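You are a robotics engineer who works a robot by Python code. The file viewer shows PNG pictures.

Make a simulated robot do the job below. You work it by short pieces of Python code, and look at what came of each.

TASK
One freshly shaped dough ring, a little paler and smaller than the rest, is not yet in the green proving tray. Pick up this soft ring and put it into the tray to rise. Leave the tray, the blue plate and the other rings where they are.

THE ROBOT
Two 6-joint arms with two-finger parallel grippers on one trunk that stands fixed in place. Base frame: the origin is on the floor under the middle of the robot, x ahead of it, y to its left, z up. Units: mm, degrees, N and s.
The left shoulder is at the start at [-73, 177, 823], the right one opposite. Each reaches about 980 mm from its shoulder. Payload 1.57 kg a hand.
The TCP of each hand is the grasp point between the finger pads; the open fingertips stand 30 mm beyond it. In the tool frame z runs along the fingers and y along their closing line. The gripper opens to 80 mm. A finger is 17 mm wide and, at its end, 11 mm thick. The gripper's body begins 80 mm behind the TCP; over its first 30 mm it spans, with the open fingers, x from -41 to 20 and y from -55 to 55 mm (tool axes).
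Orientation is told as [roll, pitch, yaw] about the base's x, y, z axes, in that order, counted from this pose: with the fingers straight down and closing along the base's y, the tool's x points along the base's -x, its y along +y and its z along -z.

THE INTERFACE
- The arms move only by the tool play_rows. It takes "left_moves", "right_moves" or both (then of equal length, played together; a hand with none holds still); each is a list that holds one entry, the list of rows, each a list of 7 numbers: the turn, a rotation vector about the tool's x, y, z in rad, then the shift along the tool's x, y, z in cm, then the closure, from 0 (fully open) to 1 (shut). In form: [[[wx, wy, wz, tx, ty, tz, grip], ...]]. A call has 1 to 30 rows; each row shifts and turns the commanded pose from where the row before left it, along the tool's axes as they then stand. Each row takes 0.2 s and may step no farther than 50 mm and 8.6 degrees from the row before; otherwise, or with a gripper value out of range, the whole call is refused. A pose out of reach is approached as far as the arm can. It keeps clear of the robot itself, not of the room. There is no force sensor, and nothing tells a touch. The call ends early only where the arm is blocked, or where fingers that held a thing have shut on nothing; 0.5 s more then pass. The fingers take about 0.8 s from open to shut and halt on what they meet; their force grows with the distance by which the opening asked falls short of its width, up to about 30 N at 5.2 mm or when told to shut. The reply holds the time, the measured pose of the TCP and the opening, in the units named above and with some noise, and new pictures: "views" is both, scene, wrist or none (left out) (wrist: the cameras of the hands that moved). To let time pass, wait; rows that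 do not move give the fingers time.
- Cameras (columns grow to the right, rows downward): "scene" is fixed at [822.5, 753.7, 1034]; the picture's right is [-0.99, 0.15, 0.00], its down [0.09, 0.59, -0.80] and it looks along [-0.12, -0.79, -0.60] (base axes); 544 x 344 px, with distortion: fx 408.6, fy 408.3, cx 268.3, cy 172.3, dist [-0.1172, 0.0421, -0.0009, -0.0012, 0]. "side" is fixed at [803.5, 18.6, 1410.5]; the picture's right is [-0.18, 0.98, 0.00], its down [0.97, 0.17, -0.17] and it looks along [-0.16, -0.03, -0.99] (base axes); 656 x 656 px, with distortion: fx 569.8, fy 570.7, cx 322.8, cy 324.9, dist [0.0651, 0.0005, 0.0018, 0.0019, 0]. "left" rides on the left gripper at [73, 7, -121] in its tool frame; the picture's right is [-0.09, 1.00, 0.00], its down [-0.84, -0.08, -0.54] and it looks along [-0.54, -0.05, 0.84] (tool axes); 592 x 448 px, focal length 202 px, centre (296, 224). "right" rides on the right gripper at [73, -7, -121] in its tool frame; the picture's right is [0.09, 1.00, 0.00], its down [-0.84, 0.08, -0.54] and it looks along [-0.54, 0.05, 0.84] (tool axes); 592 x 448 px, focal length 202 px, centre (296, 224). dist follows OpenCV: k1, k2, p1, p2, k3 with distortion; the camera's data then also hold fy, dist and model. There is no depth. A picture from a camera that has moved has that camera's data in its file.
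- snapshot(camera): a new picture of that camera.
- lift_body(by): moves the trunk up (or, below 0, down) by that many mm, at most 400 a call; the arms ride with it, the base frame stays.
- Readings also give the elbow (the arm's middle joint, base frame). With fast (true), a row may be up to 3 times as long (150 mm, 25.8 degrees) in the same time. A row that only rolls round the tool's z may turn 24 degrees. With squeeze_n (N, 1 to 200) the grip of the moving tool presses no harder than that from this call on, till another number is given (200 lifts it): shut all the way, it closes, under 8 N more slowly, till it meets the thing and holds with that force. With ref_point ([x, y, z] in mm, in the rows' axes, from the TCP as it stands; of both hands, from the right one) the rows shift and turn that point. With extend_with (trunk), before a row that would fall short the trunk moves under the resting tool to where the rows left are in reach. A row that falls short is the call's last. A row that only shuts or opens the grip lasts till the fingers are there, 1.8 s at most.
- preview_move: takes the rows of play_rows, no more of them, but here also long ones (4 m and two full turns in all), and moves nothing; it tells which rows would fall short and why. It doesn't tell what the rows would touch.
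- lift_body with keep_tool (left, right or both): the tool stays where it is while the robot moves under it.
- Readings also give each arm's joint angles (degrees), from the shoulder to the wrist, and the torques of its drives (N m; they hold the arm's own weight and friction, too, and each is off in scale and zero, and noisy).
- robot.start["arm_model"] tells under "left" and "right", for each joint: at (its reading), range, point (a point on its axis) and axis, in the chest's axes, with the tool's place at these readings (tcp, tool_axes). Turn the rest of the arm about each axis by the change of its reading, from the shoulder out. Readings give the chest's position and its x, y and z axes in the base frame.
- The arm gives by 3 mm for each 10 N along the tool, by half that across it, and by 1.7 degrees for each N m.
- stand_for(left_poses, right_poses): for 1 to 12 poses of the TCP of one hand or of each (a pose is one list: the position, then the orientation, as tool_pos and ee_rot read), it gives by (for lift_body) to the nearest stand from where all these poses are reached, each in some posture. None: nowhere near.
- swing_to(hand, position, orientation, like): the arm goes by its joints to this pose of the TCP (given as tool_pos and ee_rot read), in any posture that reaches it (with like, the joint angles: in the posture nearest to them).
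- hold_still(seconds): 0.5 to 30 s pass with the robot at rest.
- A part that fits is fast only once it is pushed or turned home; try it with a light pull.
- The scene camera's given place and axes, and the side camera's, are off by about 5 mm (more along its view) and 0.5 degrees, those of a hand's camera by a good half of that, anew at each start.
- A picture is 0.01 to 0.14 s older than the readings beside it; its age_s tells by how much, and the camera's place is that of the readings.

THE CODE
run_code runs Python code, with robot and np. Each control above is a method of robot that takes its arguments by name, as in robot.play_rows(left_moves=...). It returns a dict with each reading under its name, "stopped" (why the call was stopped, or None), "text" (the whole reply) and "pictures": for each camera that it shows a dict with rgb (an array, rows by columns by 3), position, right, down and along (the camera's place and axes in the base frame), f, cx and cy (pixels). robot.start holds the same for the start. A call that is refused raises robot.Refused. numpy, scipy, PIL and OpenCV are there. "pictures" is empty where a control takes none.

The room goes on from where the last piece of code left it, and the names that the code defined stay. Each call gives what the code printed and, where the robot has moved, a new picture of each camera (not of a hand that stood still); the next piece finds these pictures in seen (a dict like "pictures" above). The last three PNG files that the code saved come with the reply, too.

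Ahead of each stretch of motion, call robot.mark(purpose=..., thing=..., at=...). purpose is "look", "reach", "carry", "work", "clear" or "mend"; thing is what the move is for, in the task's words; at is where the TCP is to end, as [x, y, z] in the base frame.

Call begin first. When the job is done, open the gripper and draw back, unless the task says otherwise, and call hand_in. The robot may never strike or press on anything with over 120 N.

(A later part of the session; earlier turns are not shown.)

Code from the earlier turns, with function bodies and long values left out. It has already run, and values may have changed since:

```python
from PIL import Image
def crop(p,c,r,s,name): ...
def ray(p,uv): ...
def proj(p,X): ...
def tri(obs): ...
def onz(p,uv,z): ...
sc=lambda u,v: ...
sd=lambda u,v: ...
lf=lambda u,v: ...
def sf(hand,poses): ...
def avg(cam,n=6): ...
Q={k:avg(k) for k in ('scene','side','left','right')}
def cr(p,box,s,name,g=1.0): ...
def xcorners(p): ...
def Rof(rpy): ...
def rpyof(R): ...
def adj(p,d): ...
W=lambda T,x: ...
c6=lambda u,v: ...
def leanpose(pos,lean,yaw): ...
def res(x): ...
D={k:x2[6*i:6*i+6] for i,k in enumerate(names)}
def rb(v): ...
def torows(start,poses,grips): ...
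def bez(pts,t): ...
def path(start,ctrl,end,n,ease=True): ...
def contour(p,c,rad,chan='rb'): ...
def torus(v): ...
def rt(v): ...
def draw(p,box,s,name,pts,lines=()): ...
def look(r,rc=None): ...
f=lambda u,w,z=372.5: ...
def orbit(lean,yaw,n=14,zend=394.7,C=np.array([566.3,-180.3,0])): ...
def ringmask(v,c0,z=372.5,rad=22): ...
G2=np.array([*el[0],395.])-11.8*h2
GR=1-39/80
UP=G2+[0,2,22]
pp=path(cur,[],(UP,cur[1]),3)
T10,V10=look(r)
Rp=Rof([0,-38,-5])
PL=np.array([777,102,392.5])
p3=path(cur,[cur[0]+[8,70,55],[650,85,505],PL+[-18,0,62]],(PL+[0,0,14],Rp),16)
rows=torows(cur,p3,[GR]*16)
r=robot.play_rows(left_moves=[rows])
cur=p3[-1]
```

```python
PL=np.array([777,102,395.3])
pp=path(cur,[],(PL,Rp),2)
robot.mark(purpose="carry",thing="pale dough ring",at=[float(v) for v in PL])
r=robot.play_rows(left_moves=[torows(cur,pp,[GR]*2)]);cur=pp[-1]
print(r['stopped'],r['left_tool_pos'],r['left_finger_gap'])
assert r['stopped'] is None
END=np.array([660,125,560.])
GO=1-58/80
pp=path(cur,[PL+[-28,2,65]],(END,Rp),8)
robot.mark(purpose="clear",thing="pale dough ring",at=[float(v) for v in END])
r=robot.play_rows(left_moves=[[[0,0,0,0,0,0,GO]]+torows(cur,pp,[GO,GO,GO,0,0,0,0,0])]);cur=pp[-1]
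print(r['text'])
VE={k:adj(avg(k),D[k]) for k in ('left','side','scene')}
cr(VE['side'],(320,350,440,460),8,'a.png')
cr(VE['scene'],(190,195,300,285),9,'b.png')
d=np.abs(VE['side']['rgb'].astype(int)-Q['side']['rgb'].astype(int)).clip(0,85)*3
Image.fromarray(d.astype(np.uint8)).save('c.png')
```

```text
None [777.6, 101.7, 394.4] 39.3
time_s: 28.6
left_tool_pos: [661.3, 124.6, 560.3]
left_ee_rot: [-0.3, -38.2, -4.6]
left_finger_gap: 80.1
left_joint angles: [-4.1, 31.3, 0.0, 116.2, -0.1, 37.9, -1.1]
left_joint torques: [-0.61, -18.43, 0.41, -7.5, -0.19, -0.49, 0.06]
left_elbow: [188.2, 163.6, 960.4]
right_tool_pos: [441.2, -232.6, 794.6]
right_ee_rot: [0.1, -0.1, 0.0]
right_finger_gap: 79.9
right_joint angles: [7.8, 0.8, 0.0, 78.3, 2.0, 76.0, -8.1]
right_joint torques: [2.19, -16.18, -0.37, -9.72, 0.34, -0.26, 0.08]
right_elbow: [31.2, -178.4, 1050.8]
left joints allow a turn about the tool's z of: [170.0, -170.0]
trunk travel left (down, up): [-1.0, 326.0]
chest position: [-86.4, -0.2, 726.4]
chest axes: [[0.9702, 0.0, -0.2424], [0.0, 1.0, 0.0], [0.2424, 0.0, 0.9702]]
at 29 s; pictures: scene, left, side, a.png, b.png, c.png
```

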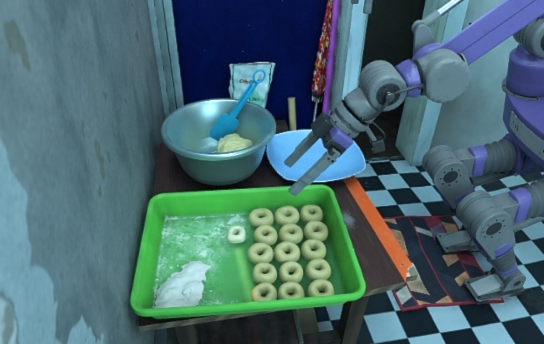

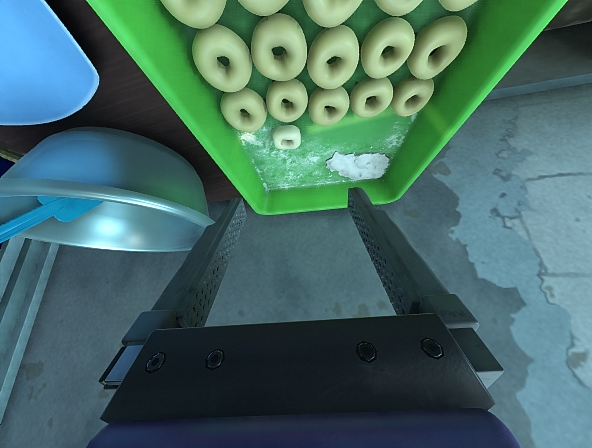

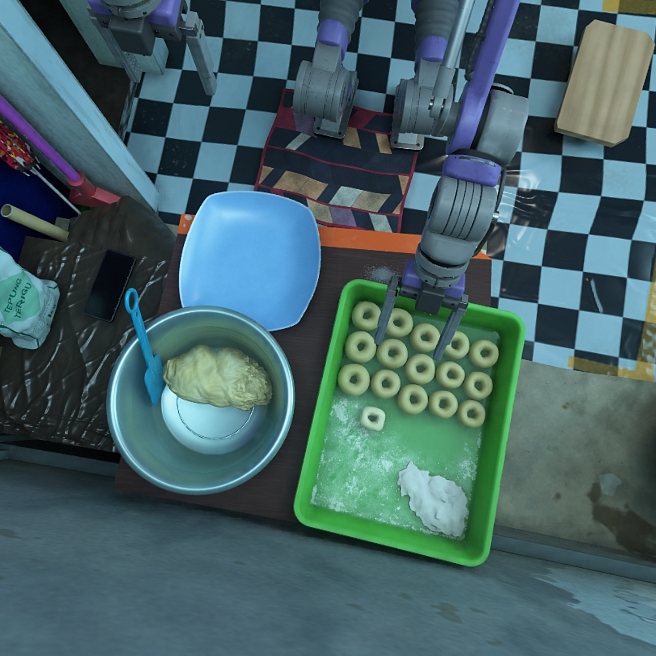

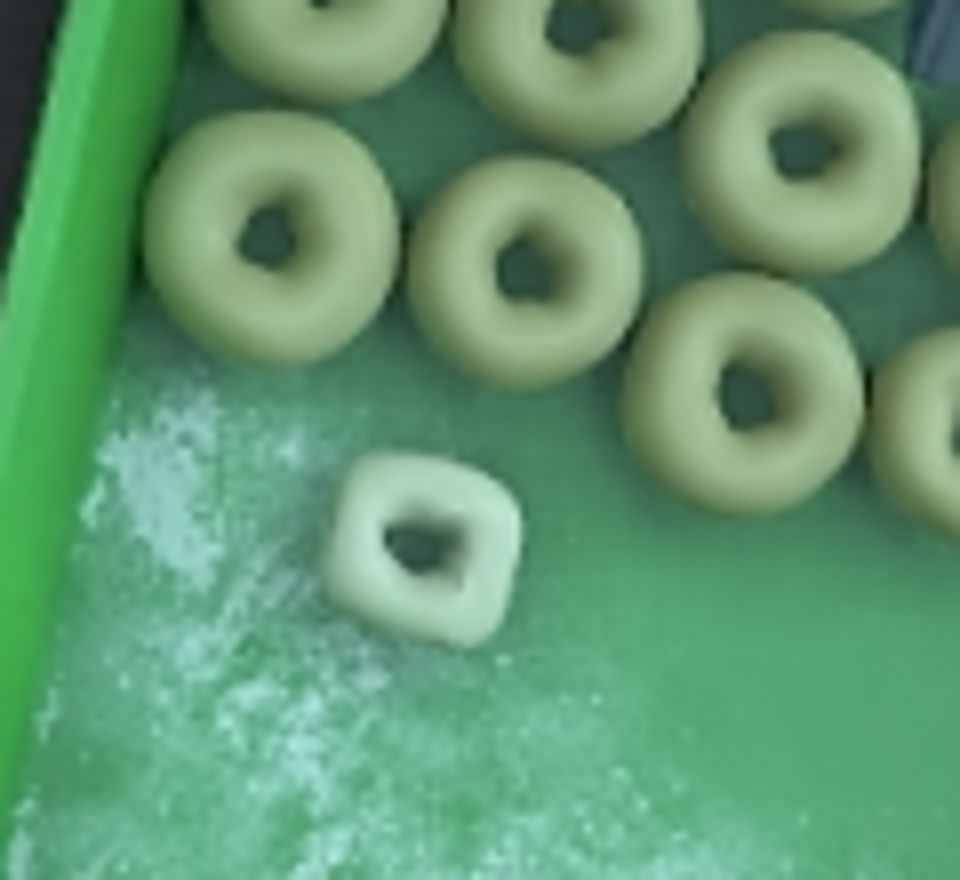

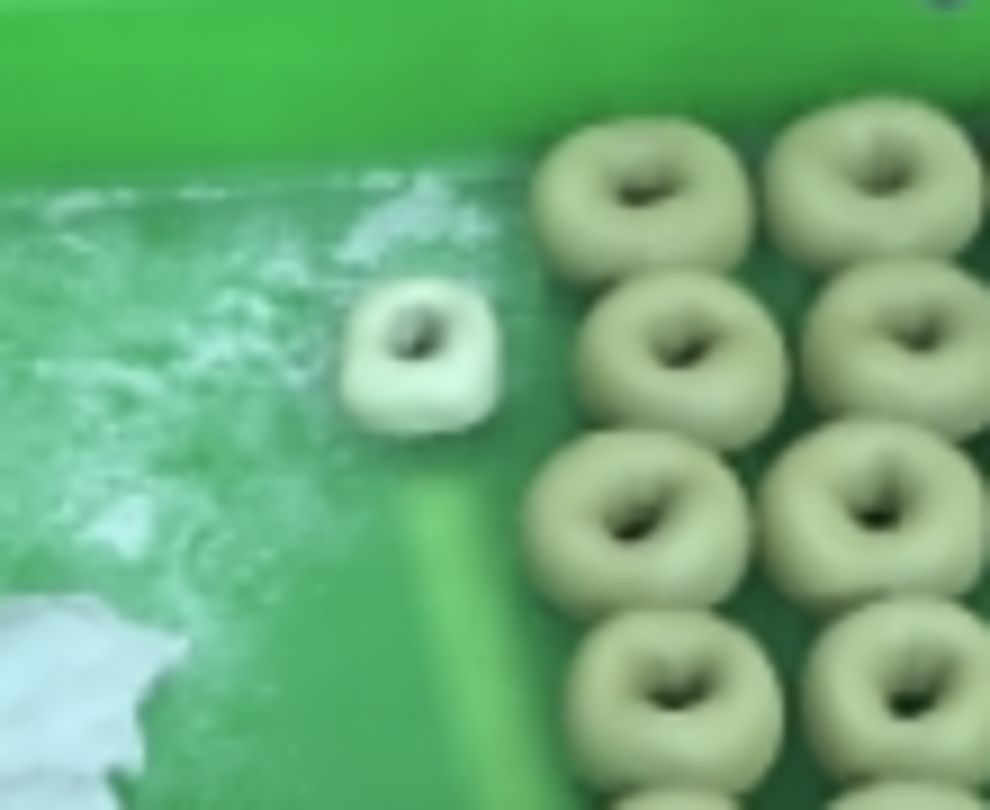

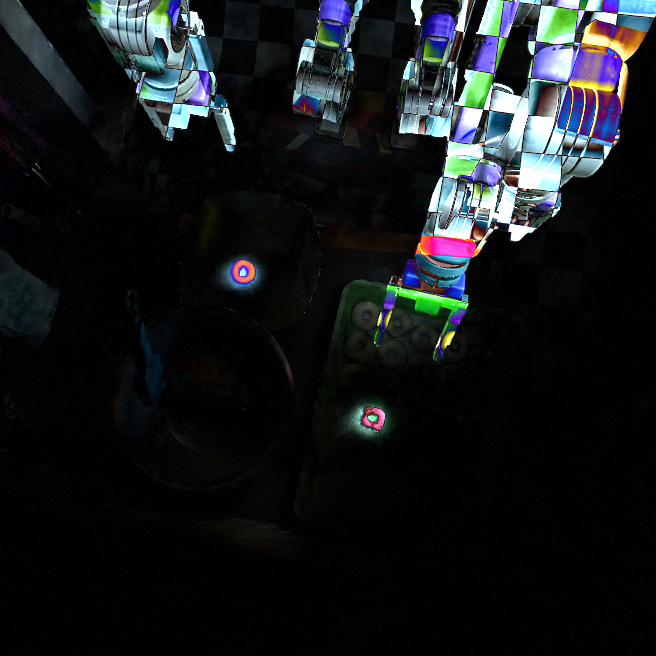

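Request:
hand_in()

```text
Handed in.
```

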